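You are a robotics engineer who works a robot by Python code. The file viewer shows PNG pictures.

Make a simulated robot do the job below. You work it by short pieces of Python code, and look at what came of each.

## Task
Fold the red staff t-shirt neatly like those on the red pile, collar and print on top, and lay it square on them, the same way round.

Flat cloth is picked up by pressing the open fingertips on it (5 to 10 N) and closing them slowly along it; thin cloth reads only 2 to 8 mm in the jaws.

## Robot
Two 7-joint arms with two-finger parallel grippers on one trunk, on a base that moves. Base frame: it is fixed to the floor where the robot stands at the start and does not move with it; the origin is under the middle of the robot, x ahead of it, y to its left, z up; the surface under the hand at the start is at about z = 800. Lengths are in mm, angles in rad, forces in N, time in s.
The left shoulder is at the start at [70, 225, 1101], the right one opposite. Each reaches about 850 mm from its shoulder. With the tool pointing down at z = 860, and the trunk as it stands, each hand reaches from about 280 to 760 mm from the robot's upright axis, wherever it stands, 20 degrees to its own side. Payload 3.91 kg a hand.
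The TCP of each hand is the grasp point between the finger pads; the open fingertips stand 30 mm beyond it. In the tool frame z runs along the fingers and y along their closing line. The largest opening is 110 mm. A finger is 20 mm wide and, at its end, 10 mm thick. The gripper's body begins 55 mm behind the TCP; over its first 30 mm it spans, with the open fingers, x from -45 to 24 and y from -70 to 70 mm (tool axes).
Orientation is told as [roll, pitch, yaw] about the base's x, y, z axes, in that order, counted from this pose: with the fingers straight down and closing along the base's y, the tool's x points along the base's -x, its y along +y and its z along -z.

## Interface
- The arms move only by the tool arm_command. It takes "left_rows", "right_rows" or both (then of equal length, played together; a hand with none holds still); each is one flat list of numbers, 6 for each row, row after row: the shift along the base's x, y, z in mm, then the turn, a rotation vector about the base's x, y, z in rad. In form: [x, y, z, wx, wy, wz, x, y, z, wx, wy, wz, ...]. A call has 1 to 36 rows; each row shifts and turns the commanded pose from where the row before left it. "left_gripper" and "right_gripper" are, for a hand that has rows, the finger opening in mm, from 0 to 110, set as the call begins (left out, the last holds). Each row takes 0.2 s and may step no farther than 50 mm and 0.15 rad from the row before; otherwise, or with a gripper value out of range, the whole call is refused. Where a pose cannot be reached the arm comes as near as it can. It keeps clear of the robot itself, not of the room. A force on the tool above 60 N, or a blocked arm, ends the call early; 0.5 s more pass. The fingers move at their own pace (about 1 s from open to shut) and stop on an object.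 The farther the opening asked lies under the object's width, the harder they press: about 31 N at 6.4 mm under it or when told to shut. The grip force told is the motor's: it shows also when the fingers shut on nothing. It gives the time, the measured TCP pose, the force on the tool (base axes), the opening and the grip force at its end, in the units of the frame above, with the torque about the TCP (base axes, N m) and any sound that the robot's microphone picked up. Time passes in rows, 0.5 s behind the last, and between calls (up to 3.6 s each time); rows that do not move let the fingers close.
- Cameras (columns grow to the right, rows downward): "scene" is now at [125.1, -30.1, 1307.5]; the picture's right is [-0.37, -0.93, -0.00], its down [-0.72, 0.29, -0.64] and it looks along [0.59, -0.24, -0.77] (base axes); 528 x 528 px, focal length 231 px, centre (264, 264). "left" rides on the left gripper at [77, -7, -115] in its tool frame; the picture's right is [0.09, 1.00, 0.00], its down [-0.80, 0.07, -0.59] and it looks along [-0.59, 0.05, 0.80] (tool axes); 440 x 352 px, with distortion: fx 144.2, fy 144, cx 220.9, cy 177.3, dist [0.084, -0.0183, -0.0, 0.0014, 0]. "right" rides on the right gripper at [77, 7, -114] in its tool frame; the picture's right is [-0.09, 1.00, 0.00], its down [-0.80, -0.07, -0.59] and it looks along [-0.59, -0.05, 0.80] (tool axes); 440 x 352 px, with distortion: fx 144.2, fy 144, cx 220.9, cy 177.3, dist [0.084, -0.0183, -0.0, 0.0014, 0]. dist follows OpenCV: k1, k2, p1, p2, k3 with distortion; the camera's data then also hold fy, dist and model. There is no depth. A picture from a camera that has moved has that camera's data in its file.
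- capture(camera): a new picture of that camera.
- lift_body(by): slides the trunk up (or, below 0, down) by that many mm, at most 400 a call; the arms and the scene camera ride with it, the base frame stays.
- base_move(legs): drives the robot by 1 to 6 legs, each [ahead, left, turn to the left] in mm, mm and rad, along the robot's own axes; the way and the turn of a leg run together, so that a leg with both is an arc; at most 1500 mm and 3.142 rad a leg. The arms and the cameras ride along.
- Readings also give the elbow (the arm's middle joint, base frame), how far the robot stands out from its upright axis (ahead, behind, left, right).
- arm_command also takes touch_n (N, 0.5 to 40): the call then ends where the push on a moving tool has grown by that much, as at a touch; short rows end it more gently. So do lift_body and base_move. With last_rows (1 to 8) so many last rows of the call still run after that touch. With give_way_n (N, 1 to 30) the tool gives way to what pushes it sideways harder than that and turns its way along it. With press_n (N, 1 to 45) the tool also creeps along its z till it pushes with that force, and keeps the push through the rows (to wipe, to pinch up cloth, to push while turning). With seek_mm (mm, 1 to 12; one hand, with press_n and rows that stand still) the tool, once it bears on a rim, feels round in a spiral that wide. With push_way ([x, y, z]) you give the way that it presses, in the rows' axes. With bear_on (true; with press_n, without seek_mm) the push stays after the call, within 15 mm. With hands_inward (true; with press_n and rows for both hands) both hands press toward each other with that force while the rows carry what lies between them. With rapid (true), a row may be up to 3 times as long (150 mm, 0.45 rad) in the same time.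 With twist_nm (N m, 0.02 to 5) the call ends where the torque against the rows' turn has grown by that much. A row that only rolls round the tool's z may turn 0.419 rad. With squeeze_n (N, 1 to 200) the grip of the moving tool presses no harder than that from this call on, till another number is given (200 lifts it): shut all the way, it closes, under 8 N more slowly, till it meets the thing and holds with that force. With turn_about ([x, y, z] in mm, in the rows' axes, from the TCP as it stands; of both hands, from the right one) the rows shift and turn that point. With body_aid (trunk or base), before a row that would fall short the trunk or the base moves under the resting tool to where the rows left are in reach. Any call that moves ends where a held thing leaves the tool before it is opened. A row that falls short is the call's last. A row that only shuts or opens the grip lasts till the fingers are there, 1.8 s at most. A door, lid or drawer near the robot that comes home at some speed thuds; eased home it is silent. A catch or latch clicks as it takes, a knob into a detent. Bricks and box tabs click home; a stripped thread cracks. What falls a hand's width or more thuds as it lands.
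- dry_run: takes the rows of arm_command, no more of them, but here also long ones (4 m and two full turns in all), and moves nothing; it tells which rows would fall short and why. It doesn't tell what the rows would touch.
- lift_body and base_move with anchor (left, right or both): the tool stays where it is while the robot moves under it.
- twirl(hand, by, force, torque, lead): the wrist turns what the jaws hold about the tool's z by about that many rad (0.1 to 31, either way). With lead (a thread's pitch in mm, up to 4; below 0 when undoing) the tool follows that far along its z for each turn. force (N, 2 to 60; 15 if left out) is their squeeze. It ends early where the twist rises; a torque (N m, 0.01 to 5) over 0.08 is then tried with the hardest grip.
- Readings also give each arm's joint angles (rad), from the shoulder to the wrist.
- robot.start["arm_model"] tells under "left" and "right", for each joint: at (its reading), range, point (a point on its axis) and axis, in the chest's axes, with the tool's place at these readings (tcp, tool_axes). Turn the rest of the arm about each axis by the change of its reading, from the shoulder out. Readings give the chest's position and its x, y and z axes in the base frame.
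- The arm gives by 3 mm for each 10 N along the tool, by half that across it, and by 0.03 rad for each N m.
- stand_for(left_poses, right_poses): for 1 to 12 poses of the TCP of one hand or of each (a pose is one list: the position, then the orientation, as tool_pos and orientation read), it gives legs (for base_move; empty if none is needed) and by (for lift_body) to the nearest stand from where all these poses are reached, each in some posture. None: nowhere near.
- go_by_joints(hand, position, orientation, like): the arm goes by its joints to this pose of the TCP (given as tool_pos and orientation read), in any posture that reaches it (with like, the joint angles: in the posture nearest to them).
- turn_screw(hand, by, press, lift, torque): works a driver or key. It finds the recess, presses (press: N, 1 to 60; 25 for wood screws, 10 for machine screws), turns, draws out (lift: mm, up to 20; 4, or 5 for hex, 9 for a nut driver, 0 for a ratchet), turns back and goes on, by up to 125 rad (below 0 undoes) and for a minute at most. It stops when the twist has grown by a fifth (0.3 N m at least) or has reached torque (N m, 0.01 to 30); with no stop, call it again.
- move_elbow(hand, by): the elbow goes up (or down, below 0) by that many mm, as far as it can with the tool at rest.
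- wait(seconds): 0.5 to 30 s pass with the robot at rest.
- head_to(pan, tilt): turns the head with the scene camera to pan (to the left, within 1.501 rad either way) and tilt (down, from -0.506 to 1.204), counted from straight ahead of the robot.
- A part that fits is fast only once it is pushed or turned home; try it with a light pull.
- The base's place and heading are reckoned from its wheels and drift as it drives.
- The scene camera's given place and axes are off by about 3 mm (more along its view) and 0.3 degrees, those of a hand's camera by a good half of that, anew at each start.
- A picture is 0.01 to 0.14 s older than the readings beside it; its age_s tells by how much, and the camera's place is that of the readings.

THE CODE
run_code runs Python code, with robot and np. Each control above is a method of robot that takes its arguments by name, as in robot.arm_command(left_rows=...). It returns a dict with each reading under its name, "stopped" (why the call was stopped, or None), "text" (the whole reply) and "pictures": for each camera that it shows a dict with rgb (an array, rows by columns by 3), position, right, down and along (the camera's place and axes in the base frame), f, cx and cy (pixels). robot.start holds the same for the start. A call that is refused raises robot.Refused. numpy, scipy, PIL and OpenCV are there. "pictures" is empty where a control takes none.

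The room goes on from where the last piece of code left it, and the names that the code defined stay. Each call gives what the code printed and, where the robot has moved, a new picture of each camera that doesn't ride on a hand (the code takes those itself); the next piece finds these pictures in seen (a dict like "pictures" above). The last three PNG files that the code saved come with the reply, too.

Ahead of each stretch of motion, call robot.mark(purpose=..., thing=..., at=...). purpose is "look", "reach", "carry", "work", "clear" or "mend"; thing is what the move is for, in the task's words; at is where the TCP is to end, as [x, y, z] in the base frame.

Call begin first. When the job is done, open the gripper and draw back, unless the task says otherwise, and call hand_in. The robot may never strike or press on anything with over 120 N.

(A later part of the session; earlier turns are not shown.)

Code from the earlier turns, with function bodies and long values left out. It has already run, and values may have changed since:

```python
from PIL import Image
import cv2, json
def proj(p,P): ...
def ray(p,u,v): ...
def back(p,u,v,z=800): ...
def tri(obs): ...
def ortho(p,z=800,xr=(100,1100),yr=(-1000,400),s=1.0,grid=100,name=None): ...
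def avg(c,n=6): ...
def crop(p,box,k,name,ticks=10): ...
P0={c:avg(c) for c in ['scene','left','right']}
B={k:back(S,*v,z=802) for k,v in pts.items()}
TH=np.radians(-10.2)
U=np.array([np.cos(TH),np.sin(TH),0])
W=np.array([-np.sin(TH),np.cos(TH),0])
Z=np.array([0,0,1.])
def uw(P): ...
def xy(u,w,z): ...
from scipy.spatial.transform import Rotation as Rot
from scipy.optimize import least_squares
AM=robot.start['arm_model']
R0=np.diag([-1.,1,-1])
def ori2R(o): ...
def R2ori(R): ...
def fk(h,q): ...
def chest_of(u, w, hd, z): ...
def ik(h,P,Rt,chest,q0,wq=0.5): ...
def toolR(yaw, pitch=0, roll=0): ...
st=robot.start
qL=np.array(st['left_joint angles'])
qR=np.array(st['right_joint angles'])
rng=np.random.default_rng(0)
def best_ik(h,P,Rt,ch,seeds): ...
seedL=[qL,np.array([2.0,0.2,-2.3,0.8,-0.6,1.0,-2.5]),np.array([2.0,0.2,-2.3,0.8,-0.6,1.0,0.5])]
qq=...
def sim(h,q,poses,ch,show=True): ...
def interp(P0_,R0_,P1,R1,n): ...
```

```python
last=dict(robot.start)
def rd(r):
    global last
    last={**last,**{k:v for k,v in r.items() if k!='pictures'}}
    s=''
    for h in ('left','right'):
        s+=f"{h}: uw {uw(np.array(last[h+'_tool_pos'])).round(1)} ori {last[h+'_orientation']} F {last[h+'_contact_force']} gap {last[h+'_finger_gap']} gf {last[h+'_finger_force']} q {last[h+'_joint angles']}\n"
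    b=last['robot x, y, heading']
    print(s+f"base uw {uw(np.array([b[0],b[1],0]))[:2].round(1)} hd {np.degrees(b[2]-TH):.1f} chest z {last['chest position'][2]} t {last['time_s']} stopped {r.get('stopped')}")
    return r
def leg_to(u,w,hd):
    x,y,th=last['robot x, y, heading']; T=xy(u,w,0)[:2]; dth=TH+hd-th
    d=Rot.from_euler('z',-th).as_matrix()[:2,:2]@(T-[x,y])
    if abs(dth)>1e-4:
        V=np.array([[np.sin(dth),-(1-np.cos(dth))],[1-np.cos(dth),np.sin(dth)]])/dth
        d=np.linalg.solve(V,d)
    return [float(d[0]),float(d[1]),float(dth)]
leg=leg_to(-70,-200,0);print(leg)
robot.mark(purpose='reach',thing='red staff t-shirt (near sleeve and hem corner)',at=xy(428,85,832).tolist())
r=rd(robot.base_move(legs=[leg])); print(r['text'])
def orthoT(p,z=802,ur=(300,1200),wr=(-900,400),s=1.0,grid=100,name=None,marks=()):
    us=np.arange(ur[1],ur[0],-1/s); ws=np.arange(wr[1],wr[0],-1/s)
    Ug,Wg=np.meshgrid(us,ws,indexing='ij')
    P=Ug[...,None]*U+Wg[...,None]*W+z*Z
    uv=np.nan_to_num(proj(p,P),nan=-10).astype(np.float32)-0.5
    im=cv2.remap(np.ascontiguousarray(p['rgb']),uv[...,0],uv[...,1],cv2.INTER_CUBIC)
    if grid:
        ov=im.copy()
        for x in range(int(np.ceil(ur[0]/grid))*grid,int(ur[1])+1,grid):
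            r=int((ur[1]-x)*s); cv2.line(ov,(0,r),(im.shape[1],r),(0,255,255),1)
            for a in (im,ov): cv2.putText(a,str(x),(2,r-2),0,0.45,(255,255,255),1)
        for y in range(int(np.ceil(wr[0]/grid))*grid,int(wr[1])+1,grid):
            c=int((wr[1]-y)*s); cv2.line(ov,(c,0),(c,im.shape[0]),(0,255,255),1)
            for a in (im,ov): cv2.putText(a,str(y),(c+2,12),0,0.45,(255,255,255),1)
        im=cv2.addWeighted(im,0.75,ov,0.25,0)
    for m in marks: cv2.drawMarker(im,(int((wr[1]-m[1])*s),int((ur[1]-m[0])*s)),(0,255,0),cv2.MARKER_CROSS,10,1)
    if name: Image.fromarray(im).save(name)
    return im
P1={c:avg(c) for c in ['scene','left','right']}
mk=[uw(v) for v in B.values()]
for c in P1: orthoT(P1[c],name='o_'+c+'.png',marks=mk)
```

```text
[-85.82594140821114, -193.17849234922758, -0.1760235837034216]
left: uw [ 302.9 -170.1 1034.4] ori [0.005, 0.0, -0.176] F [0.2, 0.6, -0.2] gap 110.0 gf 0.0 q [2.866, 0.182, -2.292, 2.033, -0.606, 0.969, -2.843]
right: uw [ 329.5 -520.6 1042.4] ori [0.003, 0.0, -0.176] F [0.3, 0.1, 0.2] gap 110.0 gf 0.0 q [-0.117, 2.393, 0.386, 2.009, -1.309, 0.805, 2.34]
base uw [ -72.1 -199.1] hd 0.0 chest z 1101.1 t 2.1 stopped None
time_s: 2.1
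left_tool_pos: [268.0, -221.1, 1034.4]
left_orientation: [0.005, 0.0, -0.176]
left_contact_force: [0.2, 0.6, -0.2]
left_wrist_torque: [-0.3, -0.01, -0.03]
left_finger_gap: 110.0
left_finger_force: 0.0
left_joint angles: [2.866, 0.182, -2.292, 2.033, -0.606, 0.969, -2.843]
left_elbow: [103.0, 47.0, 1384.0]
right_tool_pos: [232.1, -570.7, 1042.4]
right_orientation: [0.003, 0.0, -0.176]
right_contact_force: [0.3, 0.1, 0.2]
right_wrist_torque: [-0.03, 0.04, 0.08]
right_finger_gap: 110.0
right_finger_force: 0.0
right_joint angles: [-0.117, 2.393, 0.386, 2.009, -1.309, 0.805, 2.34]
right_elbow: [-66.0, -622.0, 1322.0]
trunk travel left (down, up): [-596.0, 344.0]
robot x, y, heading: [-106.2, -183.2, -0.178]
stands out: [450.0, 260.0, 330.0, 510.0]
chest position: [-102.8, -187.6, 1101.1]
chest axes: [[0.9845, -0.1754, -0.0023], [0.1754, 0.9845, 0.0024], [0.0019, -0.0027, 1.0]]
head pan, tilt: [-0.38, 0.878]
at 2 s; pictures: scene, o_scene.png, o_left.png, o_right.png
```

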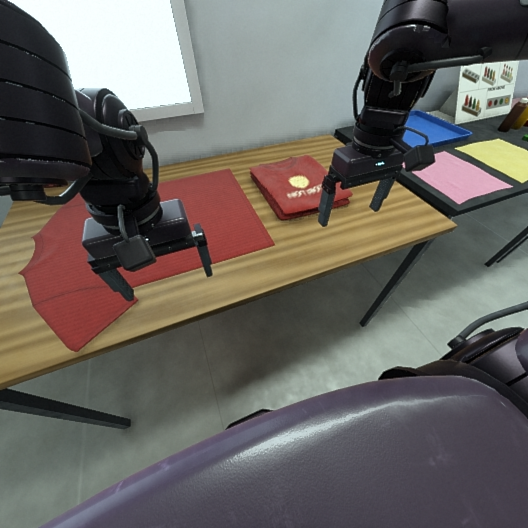

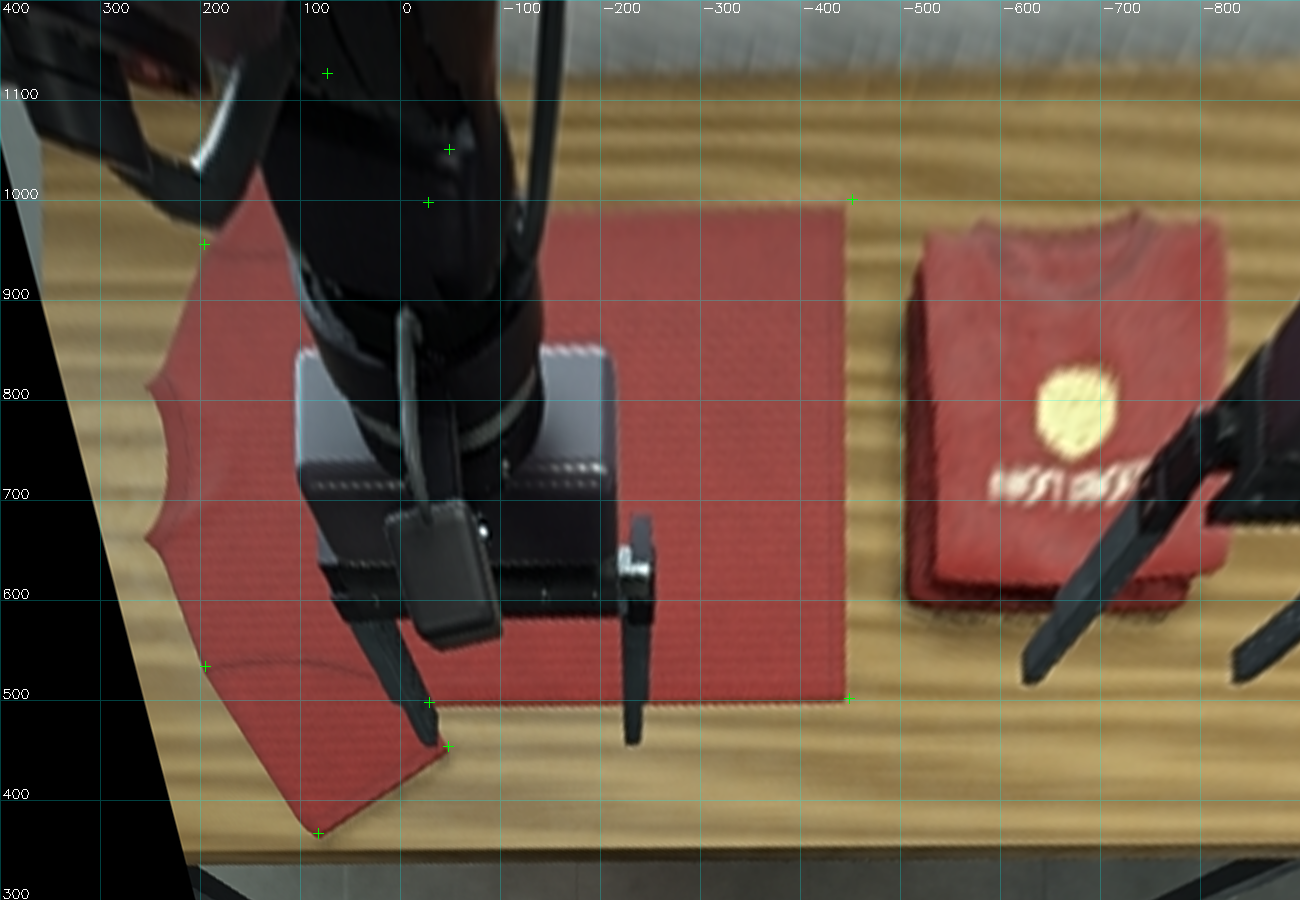

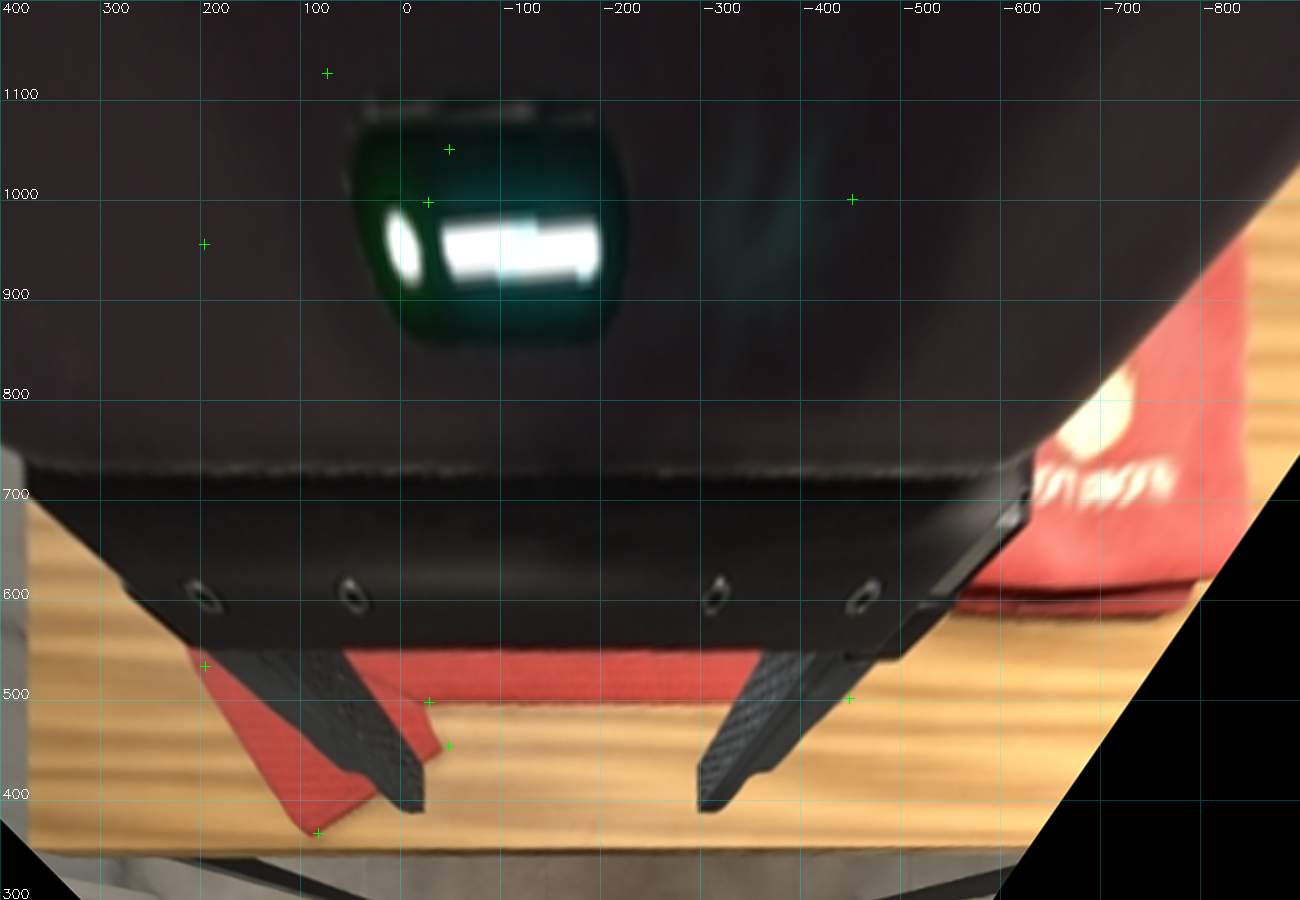

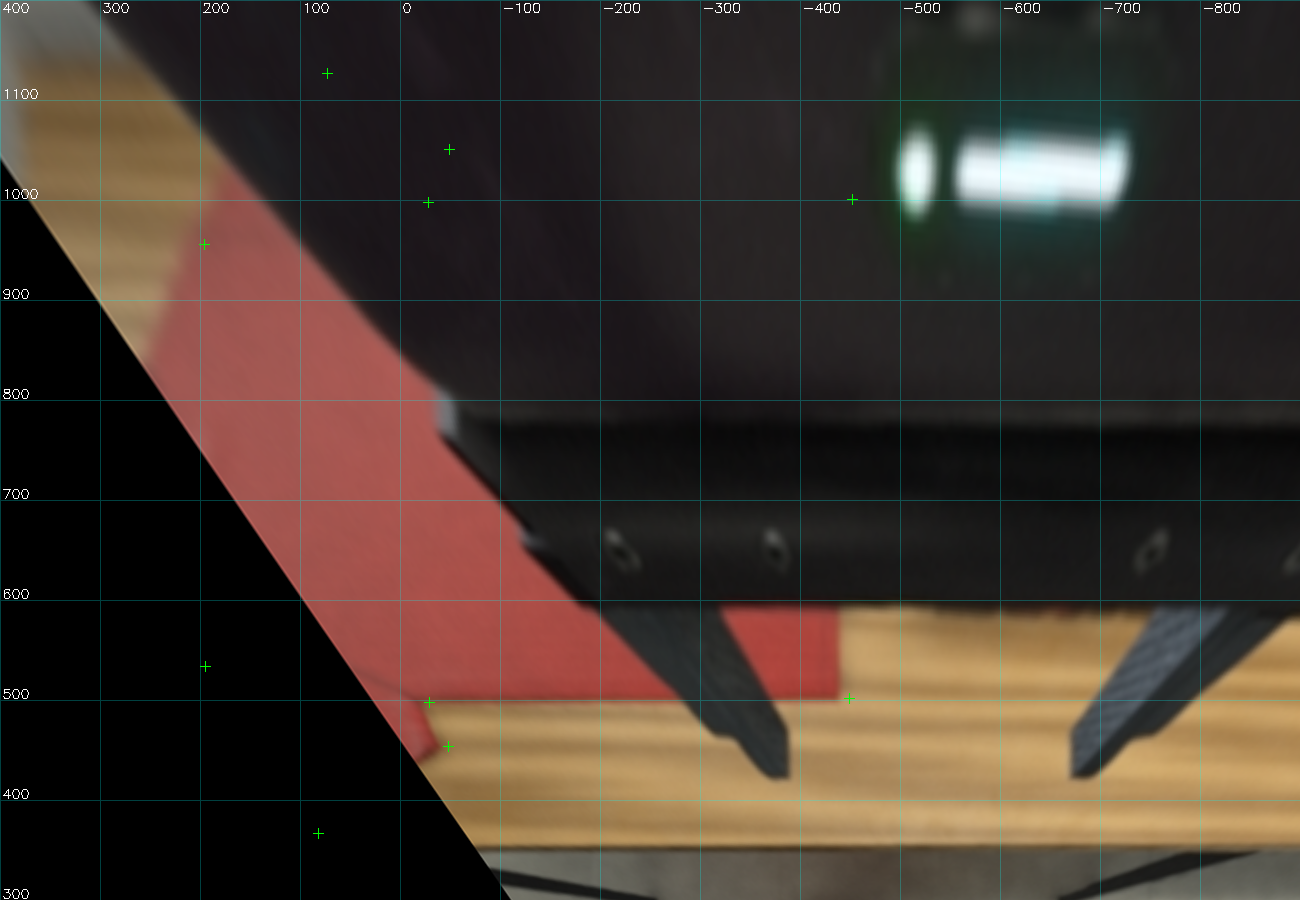

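```python
def blob(p,box):
    a=p['rgb'][box[1]:box[3],box[0]:box[2]].astype(float)
    m=(a[...,1]>170)&(a[...,2]<a[...,1]-25)&(a[...,0]<a[...,1]+30)
    n,l,s,c=cv2.connectedComponentsWithStats(m.astype(np.uint8)); i=1+np.argmax(s[1:,4]); return c[i]+[box[0]+.5,box[1]+.5],s[i]
b1=blob(P1['scene'],(280,168,320,192)); b0=blob(P0['scene'],(390,178,425,200)); b2=blob(P0['right'],(55,188,100,215))
print(b0,b1,b2)
X,e=tri([(P1['scene'],*b1[0]),(P0['scene'],*b0[0])]);print(uw(X),e)
X,e=tri([(P1['scene'],*b1[0]),(P0['scene'],*b0[0]),(P0['right'],*b2[0])]);print(uw(X),e)
crop(P1['scene'],(240,145,365,230),9,'a.png')
orthoT(P1['scene'],z=835,ur=(520,1000),wr=(-880,-420),s=2,grid=50,name='b.png')
orthoT(P0['right'],z=835,ur=(520,1000),wr=(-880,-420),s=2,grid=50,name='c.png')
```

```text
(array([405.7 , 190.75]), array([  5,   7,  21,  12, 179], dtype=int32)) (array([299.28, 181.87]), array([ 10,   8,  18,  12, 166], dtype=int32)) (array([ 76.72, 201.39]), array([  8,   4,  27,  18, 333], dtype=int32))
[ 729.77 -639.92  843.62] [array([ 0.  , -0.43]), array([-0.1 ,  0.42])]
[ 732.53 -641.46  841.32] [array([-0.04, -0.32]), array([-0.47,  0.51]), array([-0.74,  0.11])]
at 2 s; pictures: a.png, b.png, c.png
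```

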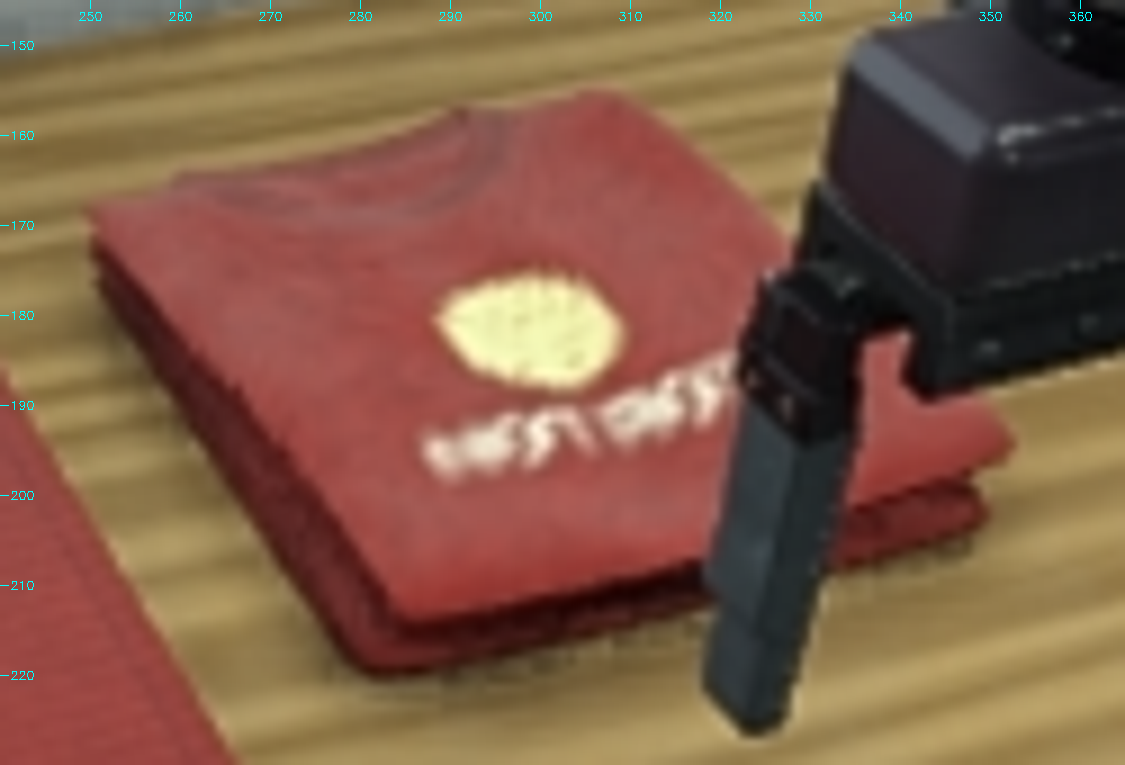

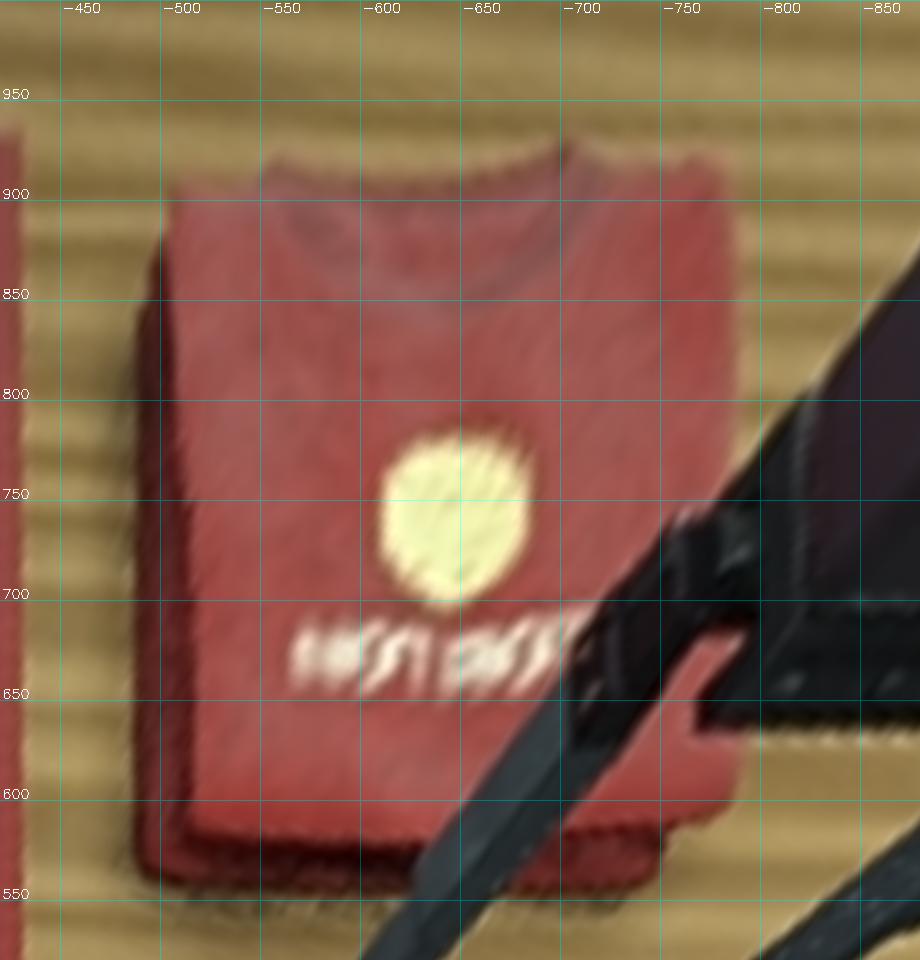

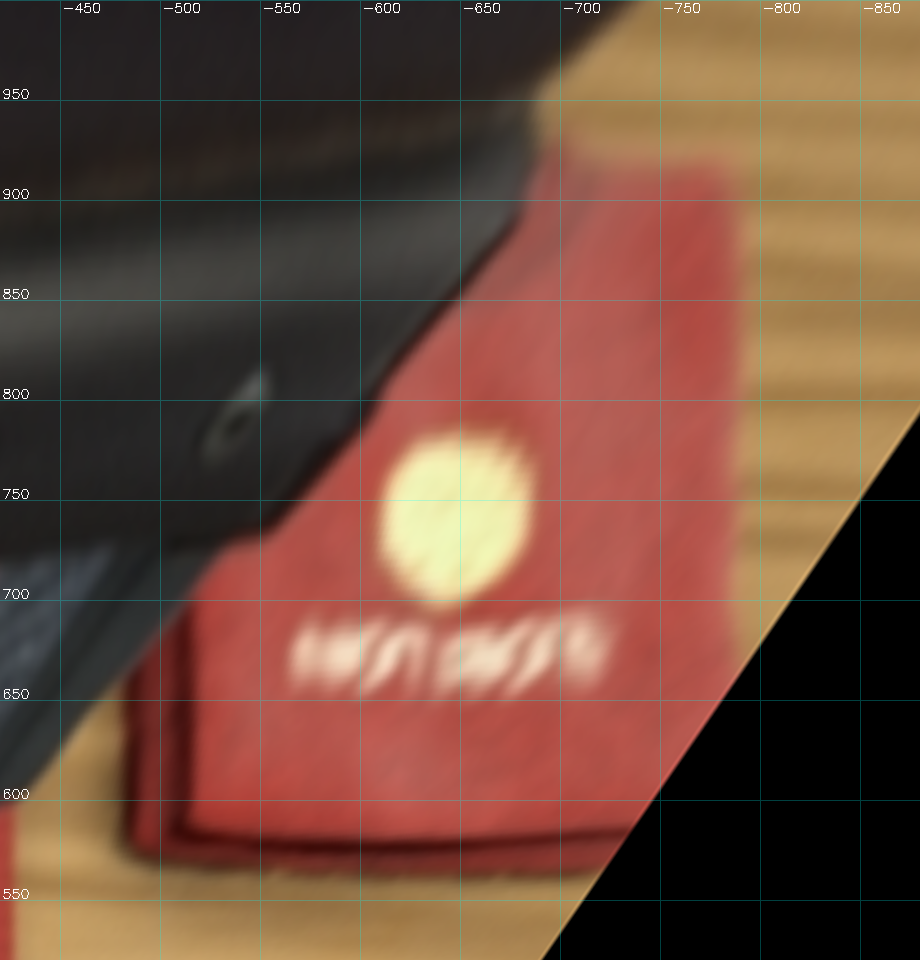

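```python
def cur(h): return np.array(last[h+'_tool_pos'],float),ori2R(last[h+'_orientation'])
def rows_from(P,Rm,poses):
    out=[]
    for P1_,R1 in poses:
        out+=list(P1_-P)+list(Rot.from_matrix(R1@Rm.T).as_rotvec()); P,Rm=P1_,R1
    return [float(v) for v in out]
YL=toolR(np.pi/2)
for h,t in (('left',(425,88,845)),('right',(537,-418,845))):
    P,Rm=cur(h); rows=rows_from(P,Rm,interp(P,Rm,xy(*t),YL,14))
    print(h,robot.dry_run(**{h+'_rows':rows})['text'])
ch=chest_of(-72,-199,0,1101)
for s in ([2.1,0.46,-2.55,1.46,-0.9,0.55,0.9],[2.3,0.4,-2.4,1.46,-0.9,0.55,0.9]):
    print(ik('right',xy(520,-418,940),YL,ch,np.array(s),0.3)[:2])
```

```text
left every row is in reach
right right hand would fall short: row 12, 13, 14 (row 12: joint 1, 2 at its end (1 is at the shoulder); short by 17.0 mm and 0.087 rad; another posture of the arm reaches the last pose; with body_aid the robot looks for a place from which the rows are in reach)
(array([ 2.24,  0.32, -2.52,  1.32, -1.05,  0.79,  0.9 ]), np.float64(0.00026080554907771295))
(array([ 2.24,  0.32, -2.51,  1.31, -1.06,  0.78,  0.89]), np.float64(0.00029591129929727316))
at 2 s; pictures: scene
```

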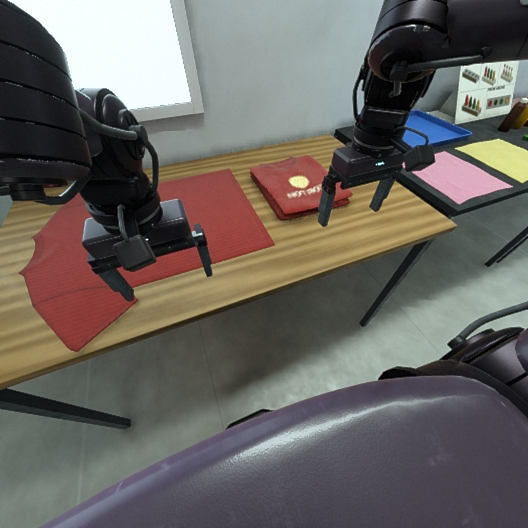

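```python
robot.mark(purpose='reach',thing='red staff t-shirt (near hem corner)',at=xy(537,-418,832).tolist())
try:
    r=rd(robot.go_by_joints(hand='right',position=xy(525,-418,935).tolist(),orientation=R2ori(YL).tolist(),like=[2.24,0.32,-2.45,1.32,-1.05,0.79,0.9]))
except robot.Refused as e: print('refused',e)
```

```text
left: uw [ 303.4 -168.5 1034. ] ori [0.002, 0.002, -0.175] F [-0.6, -1.1, -1.0] gap 110.0 gf 0.0 q [2.868, 0.185, -2.288, 2.037, -0.606, 0.969, -2.84]
right: uw [ 524.7 -418.   934.3] ori [0.0, 0.0, 1.395] F [0.5, -0.3, 0.7] gap 110.0 gf 0.0 q [2.21, 0.346, -2.449, 1.297, -1.122, 0.735, 0.853]
base uw [ -72.1 -199.1] hd 0.0 chest z 1101.2 t 8.0 stopped None
at 8 s; pictures: scene
```

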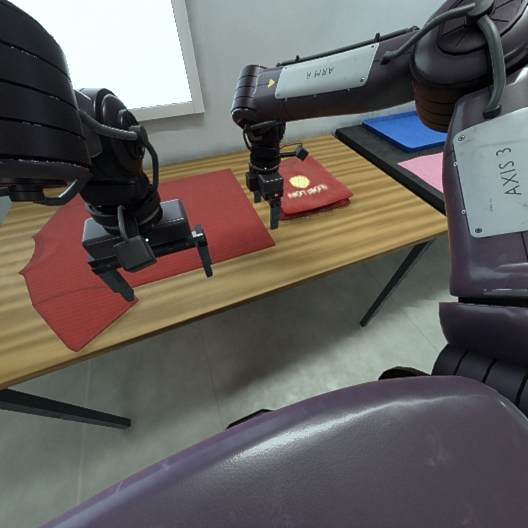

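```python
pr=avg('right',3)
Image.fromarray(pr['rgb']).resize((1100,880),Image.BICUBIC).save('a.png')
orthoT(pr,ur=(330,750),wr=(-560,-150),s=2,grid=50,name='b.png')
```

```text
at 8 s; pictures: a.png, b.png
```

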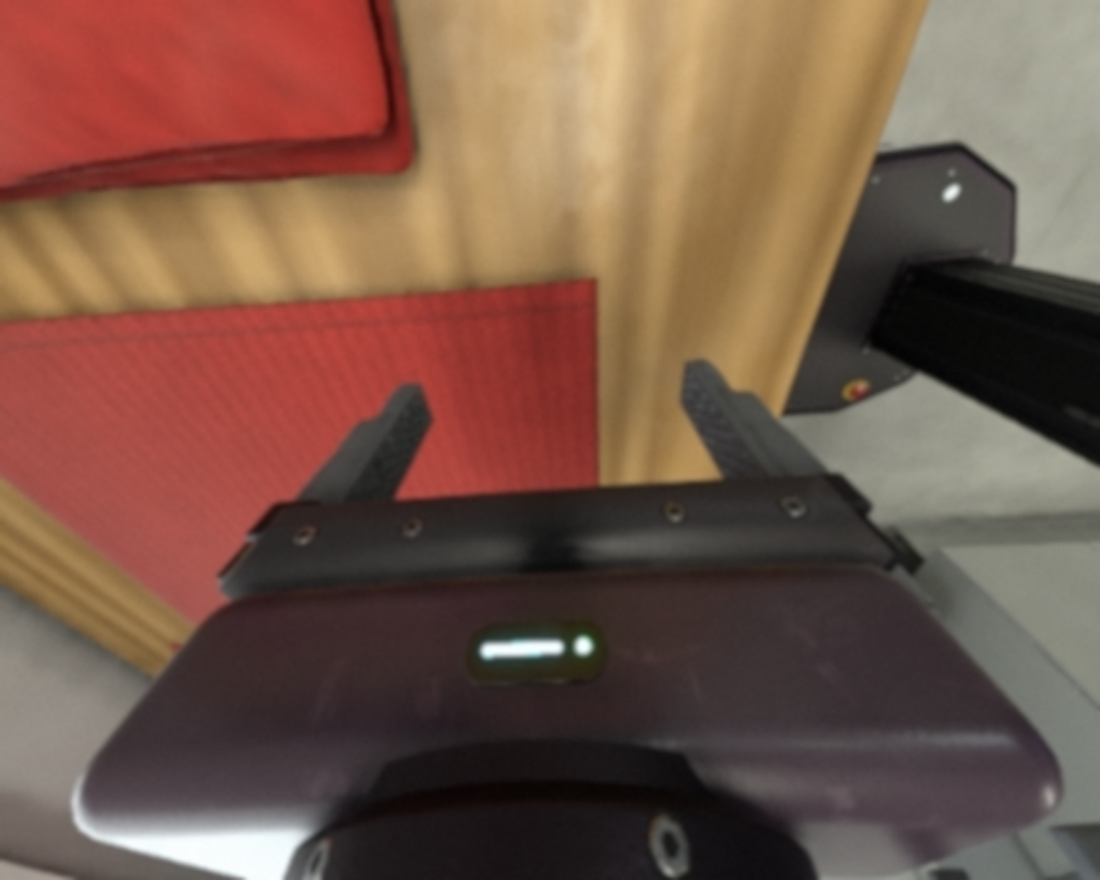

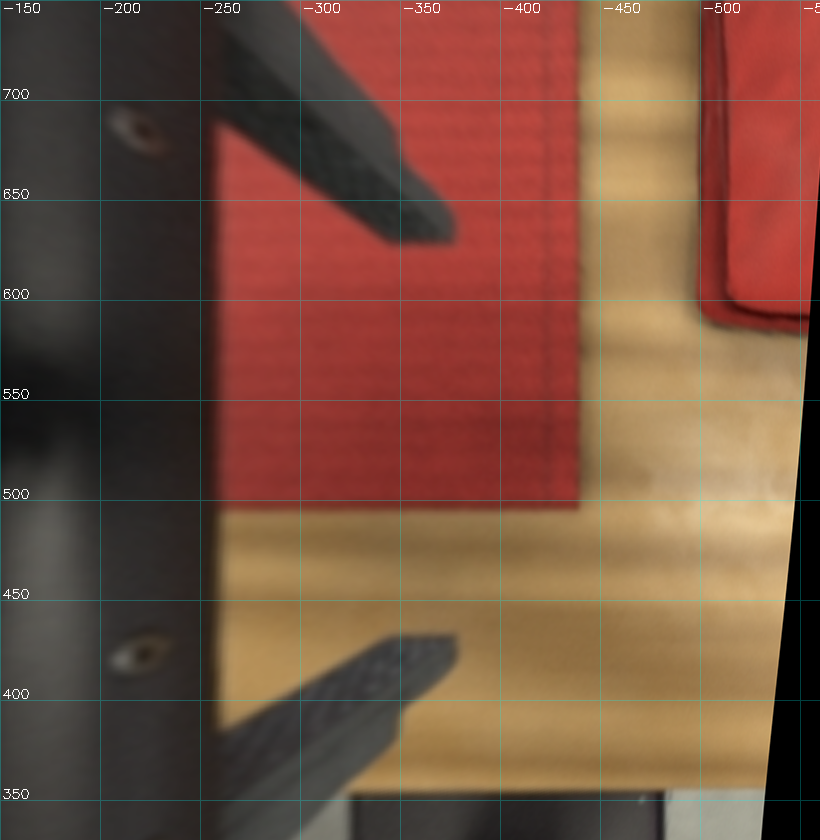

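```python
for z in (150,200,250,300):
    print(z,[(uw(back(pr,a/2.5,b/2.5,z))-[-72,-199,0]).round() for a,b in [(870,345),(912,265),(990,258),(1015,220)]])
from scipy.interpolate import CubicSpline, PchipInterpolator
cmd={}
def path(h,wps,Rs=None,n=None,step=40,start=None):
    """smooth path through table-frame waypoints, eased; Rs: final rotation or list per waypoint"""
    P,Rm=start if start is not None else cur(h)
    pts=np.array([P]+[xy(*w_) for w_ in wps]); d=np.r_[0,np.cumsum(np.linalg.norm(np.diff(pts,axis=0),axis=1)+1e-3)]
    sp=PchipInterpolator(d,pts) if len(pts)>2 else (lambda s: pts[0]+(pts[1]-pts[0])*s/d[-1])
    if Rs is None: Rs=Rm
    rv=Rot.from_matrix(Rs@Rm.T).as_rotvec()
    if n is None: n=int(np.ceil(max(d[-1]/step,np.linalg.norm(rv)/0.115,2)))
    out=[]
    for k in range(1,n+1):
        t=k/n; s=0.6*t+0.4*(3*t*t-2*t**3)
        out.append((np.array(sp(s*d[-1])),Rot.from_rotvec(rv*s).as_matrix()@Rm))
    return out
def go(lp=None,rp=None,dry=False,**kw):
    a={}
    if lp is not None: a['left_rows']=rows_from(*cur('left'),lp)
    if rp is not None: a['right_rows']=rows_from(*cur('right'),rp)
    if dry: t=robot.dry_run(**a)['text']; print(t); return t
    return rd(robot.arm_command(**a,**kw))
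lp=path('left',[(400,50,920),(420,90,848)],YL,n=14); rp=path('right',[(537,-420,848)],YL,n=14)
go(lp,rp,dry=True)
robot.mark(purpose='reach',thing='red staff t-shirt (near sleeve and hem corner)',at=xy(420,90,832).tolist())
r=go(lp,rp,left_gripper=56,right_gripper=56)
pl=avg('left',2);pr=avg('right',2)
Image.fromarray(np.hstack([pl['rgb'],pr['rgb']])).resize((1760,704),Image.BICUBIC).save('a.png')
orthoT(pl,ur=(330,600),wr=(-60,240),s=3,grid=50,name='b.png',marks=[(392,90),(448,90)])
```

```text
150 [array([-156.,  131.,  150.]), array([-163.,  -45.,  150.]), array([-311.,  -42.,  150.]), array([-317., -109.,  150.])]
200 [array([-114.,  107.,  200.]), array([-121.,  -59.,  200.]), array([-261.,  -56.,  200.]), array([-266., -120.,  200.])]
250 [array([-73.,  84., 250.]), array([-79., -73., 250.]), array([-211.,  -70.,  250.]), array([-216., -130.,  250.])]
300 [array([-31.,  60., 300.]), array([-37., -87., 300.]), array([-161.,  -84.,  300.]), array([-165., -140.,  300.])]
every row is in reach
left: uw [419.4  90.2 848.8] ori [0.005, 0.002, 1.391] F [0.4, -0.1, -1.0] gap 56.0 gf 0.0 q [2.136, 0.843, -2.311, 1.761, -1.21, 0.304, -2.311]
right: uw [ 536.8 -419.8  848.8] ori [0.002, -0.002, 1.396] F [0.9, 0.7, 0.3] gap 55.9 gf 0.1 q [1.93, 0.405, -2.25, 1.18, -1.192, 0.503, 0.759]
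base uw [ -72.1 -199.1] hd 0.0 chest z 1101.5 t 11.9 stopped None
at 12 s; pictures: scene, a.png, b.png
```

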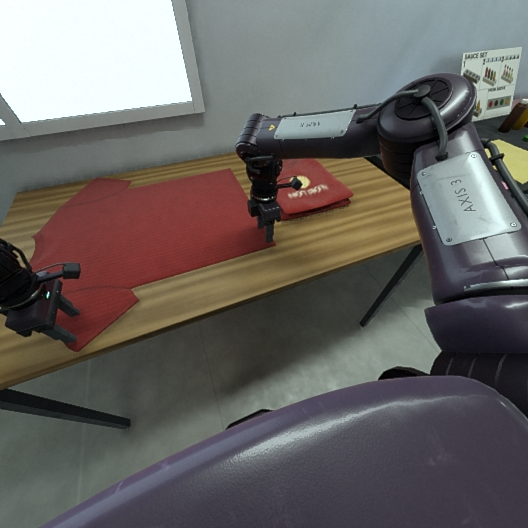

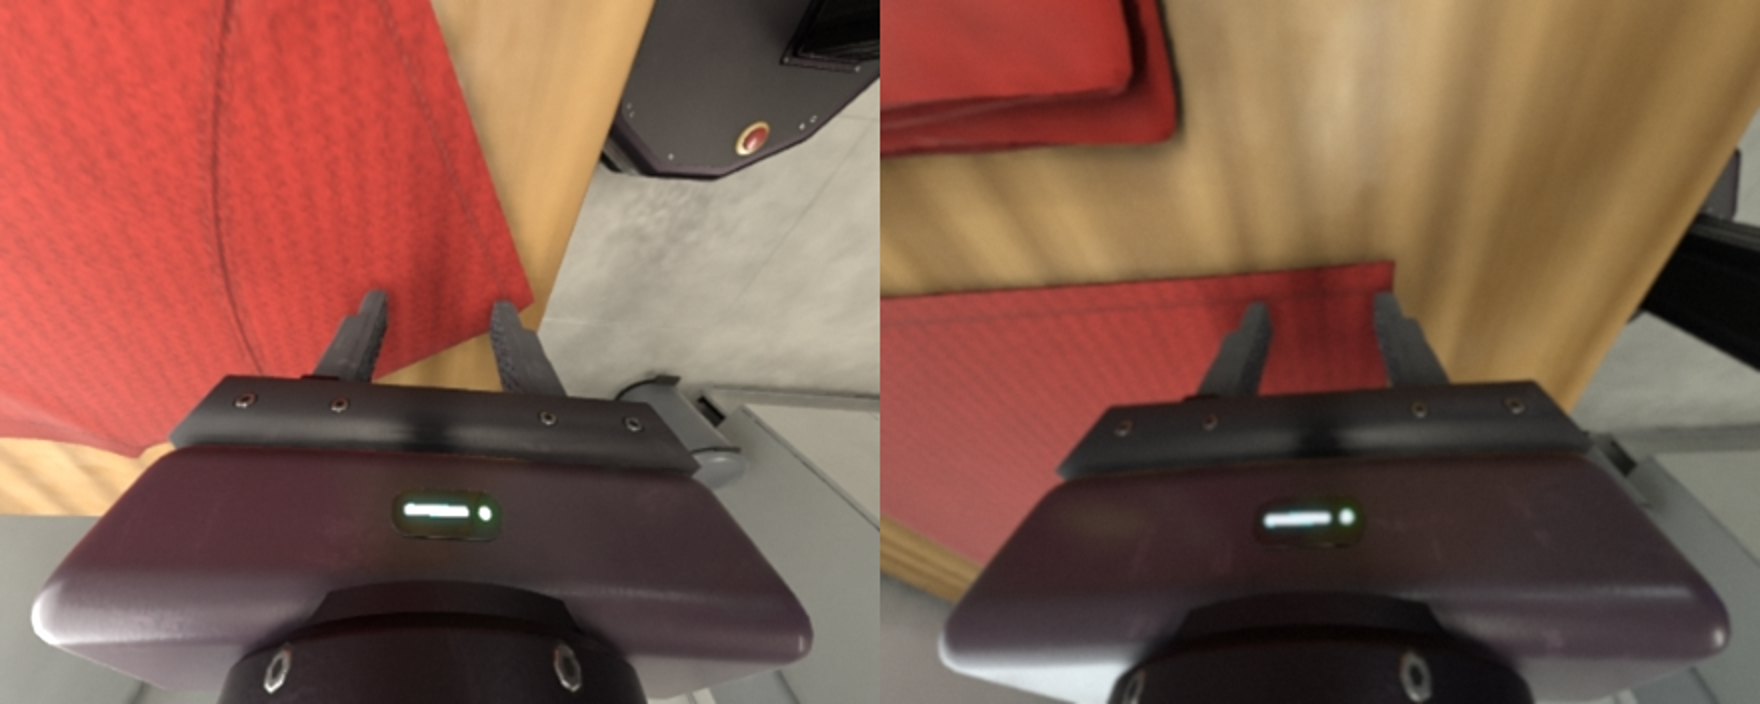

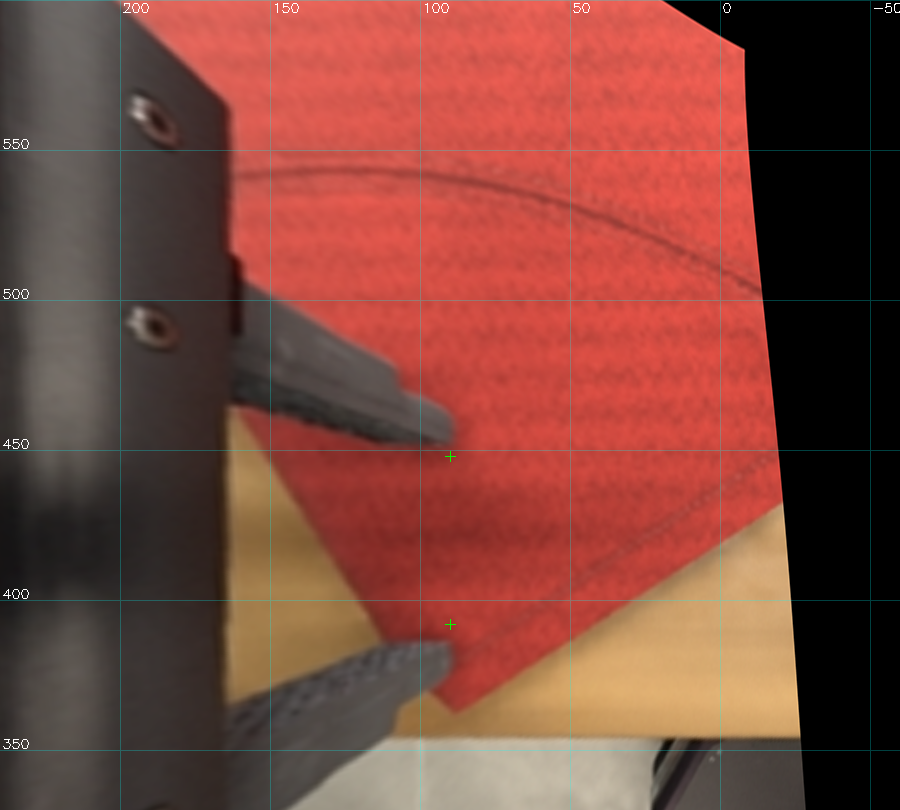

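```python
def hands(name='a.png',n=1):
    pl=avg('left',n);pr=avg('right',n)
    Image.fromarray(np.hstack([pl['rgb'],pr['rgb']])).resize((1760,704),Image.BICUBIC).save(name); return pl,pr
rows=[0,0,-7,0,0,0, 0,0,-4,0,0,0]+[0]*6*4
r=rd(robot.arm_command(left_rows=rows,right_rows=rows,press_n=7)); print(r['text'][:1500])
```

```text
left: uw [419.1  90.4 832.2] ori [-0.002, 0.0, 1.391] F [-0.5, 1.0, 7.5] gap 56.0 gf 0.1 q [2.096, 0.843, -2.316, 1.756, -1.175, 0.271, -2.306]
right: uw [ 537.6 -419.6  832.5] ori [-0.002, -0.002, 1.395] F [-1.6, 0.0, 7.2] gap 55.9 gf 0.1 q [1.892, 0.401, -2.248, 1.164, -1.168, 0.482, 0.763]
base uw [ -72.1 -199.1] hd 0.0 chest z 1101.6 t 13.3 stopped None
time_s: 13.3
left_tool_pos: [428.5, 14.8, 832.2]
left_orientation: [-0.002, 0.0, 1.391]
left_contact_force: [-0.5, 1.0, 7.5]
left_mean force: [-0.86, 0.64, 7.19]
left_wrist_torque: [0.01, -0.28, -0.09]
left_finger_gap: 56.0
left_finger_force: 0.1
left_joint angles: [2.096, 0.843, -2.316, 1.756, -1.175, 0.271, -2.306]
left_elbow: [227.0, 202.0, 1196.0]
right_tool_pos: [454.8, -508.2, 832.5]
right_orientation: [-0.002, -0.002, 1.395]
right_contact_force: [-1.6, 0.0, 7.2]
right_mean force: [-0.19, -0.06, 2.44]
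right_wrist_torque: [0.05, -0.18, 0.14]
right_finger_gap: 55.9
right_finger_force: 0.1
right_joint angles: [1.892, 0.401, -2.248, 1.164, -1.168, 0.482, 0.763]
right_elbow: [174.0, -567.0, 1179.0]
left joints allow a turn about the tool's z of: [0.698, -5.411]
right joints allow a turn about the tool's z of: [2.443, -3.84]
trunk travel left (down, up): [-596.0, 344.0]
robot x, y, heading: [-106.2, -183.2, -0.178]
stands out: [660.0, 260.0, 520.0, 410.0]
chest position: [-101.3, -184.6, 1101.6]
chest axes: [[0.9846, -0.175, -0.0032], [0.175, 0.9846, -0.0006], [0.0032, 0.0001, 1.0]]
head pan, tilt: [-0.38, 0.878]
at 13 s; pictures: scene
```

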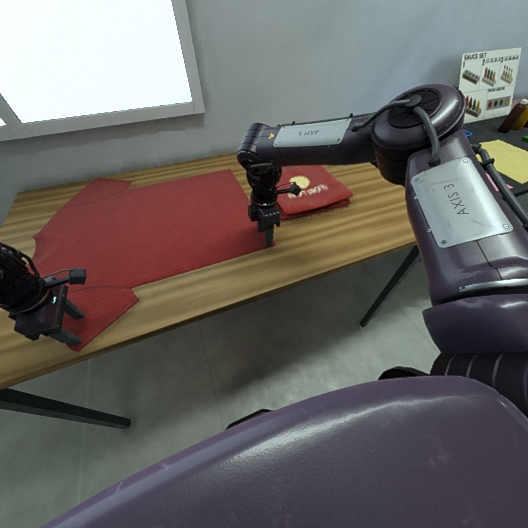

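```python
rows=[0.]*6*6
r=rd(robot.arm_command(left_rows=rows,right_rows=rows,press_n=7,left_gripper=0,right_gripper=0))
pl,pr=hands()
orthoT(avg('scene',3),name='b.png',ur=(300,1200),wr=(-850,380),marks=mk)
```

```text
left: uw [419.4  89.8 832.3] ori [-0.005, 0.005, 1.396] F [0.9, -1.9, 7.1] gap 3.4 gf 26.5 q [2.096, 0.848, -2.313, 1.759, -1.175, 0.269, -2.302]
right: uw [ 537.8 -419.4  832.6] ori [-0.009, -0.003, 1.391] F [0.5, 0.4, 6.7] gap 4.9 gf 5.3 q [1.894, 0.408, -2.241, 1.176, -1.166, 0.469, 0.771]
base uw [ -72.1 -199.1] hd 0.0 chest z 1101.4 t 19.5 stopped None
at 20 s; pictures: scene, a.png, b.png
```

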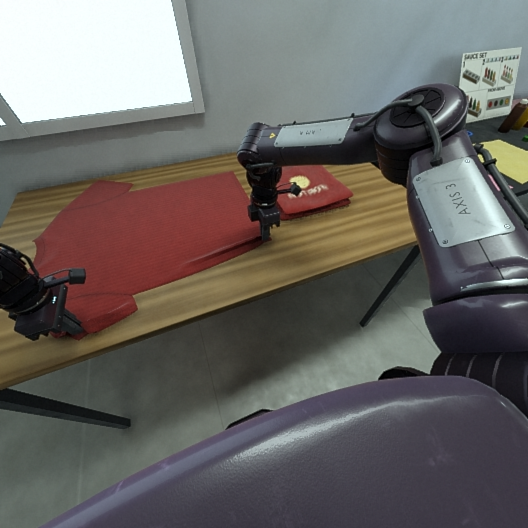

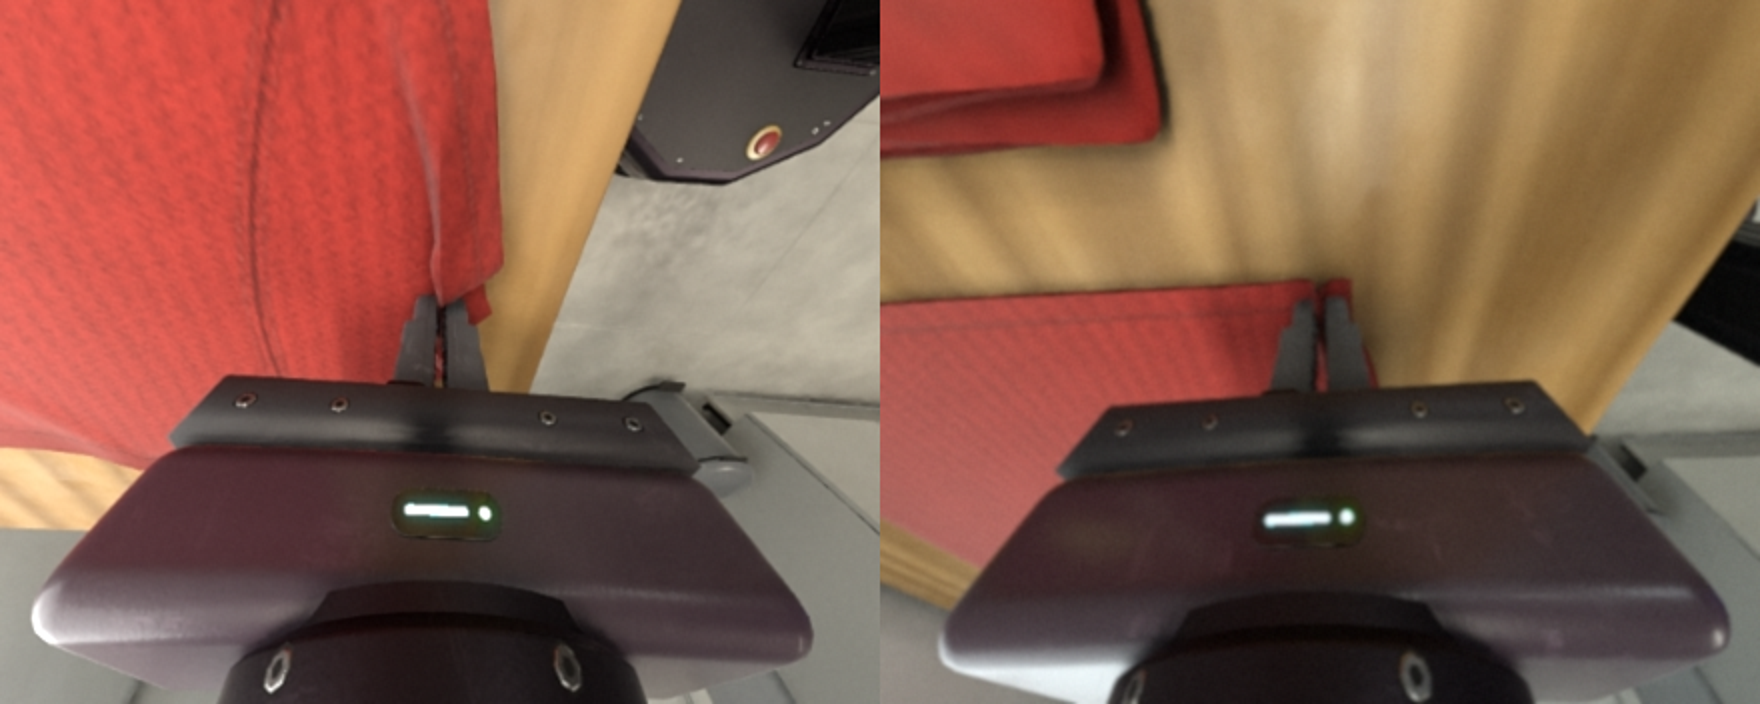

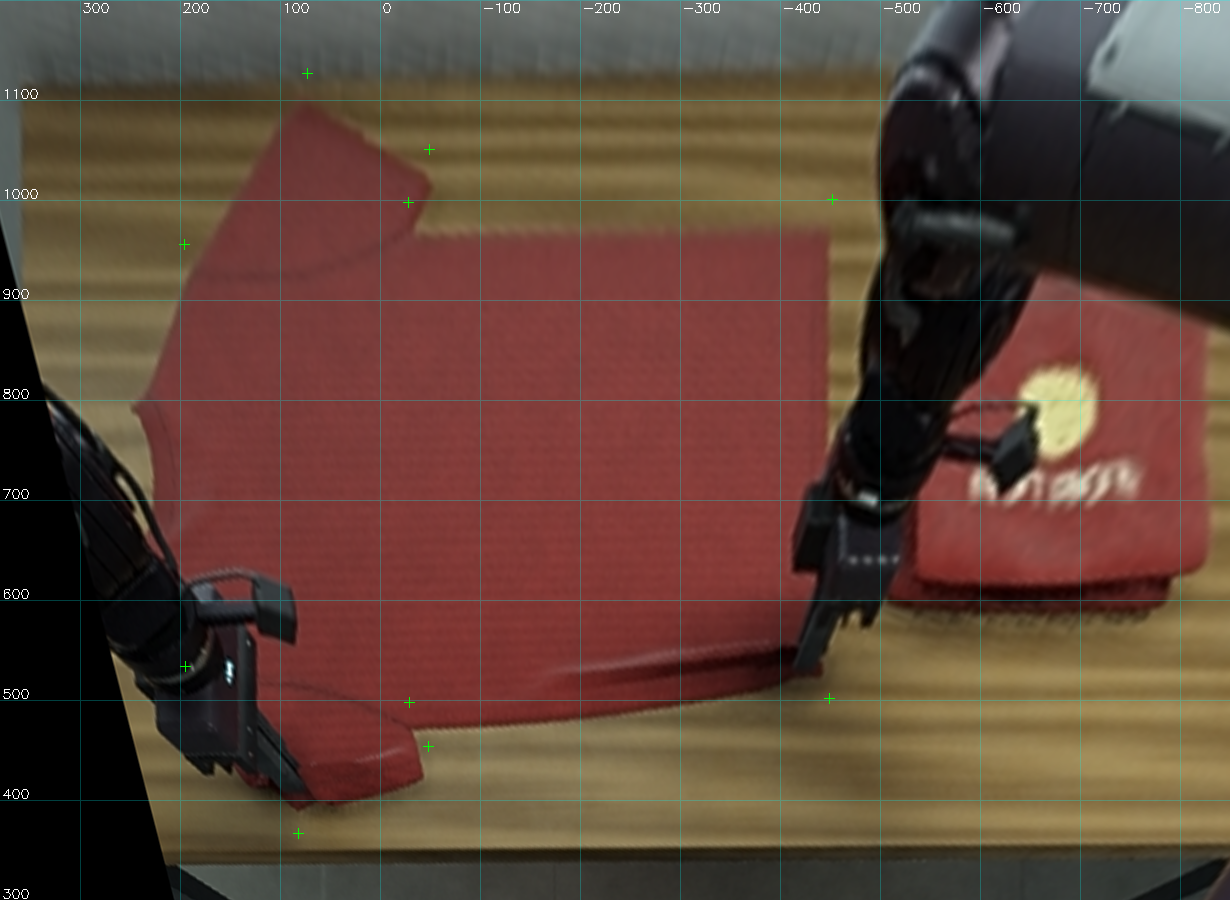

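```python
lp=path('left',[(405,90,852),(265,90,880)],YL,n=10); rp=path('right',[(522,-420,848),(378,-420,862)],YL,n=10)
go(lp,rp,dry=True)
robot.mark(purpose='work',thing='red staff t-shirt: draw it nearer and raise the near side',at=xy(265,90,880).tolist())
r=go(lp,rp)
pl,pr=hands()
orthoT(avg('scene',3),name='b.png',ur=(200,1100),wr=(-850,380))
```

```text
every row is in reach
left: uw [264.9  90.3 878.2] ori [0.01, -0.003, 1.391] F [1.7, -1.8, -0.9] gap 3.4 gf 26.7 q [2.395, 1.271, -2.299, 2.356, -1.471, 0.209, -2.136]
right: uw [ 377.4 -420.1  858.3] ori [0.005, 0.004, 1.389] F [-0.3, -0.2, 0.1] gap 4.8 gf 4.2 q [2.091, 0.815, -2.152, 1.958, -1.269, 0.251, 1.082]
base uw [ -72.1 -199.1] hd 0.0 chest z 1101.4 t 22.0 stopped None
at 22 s; pictures: scene, a.png, b.png
```

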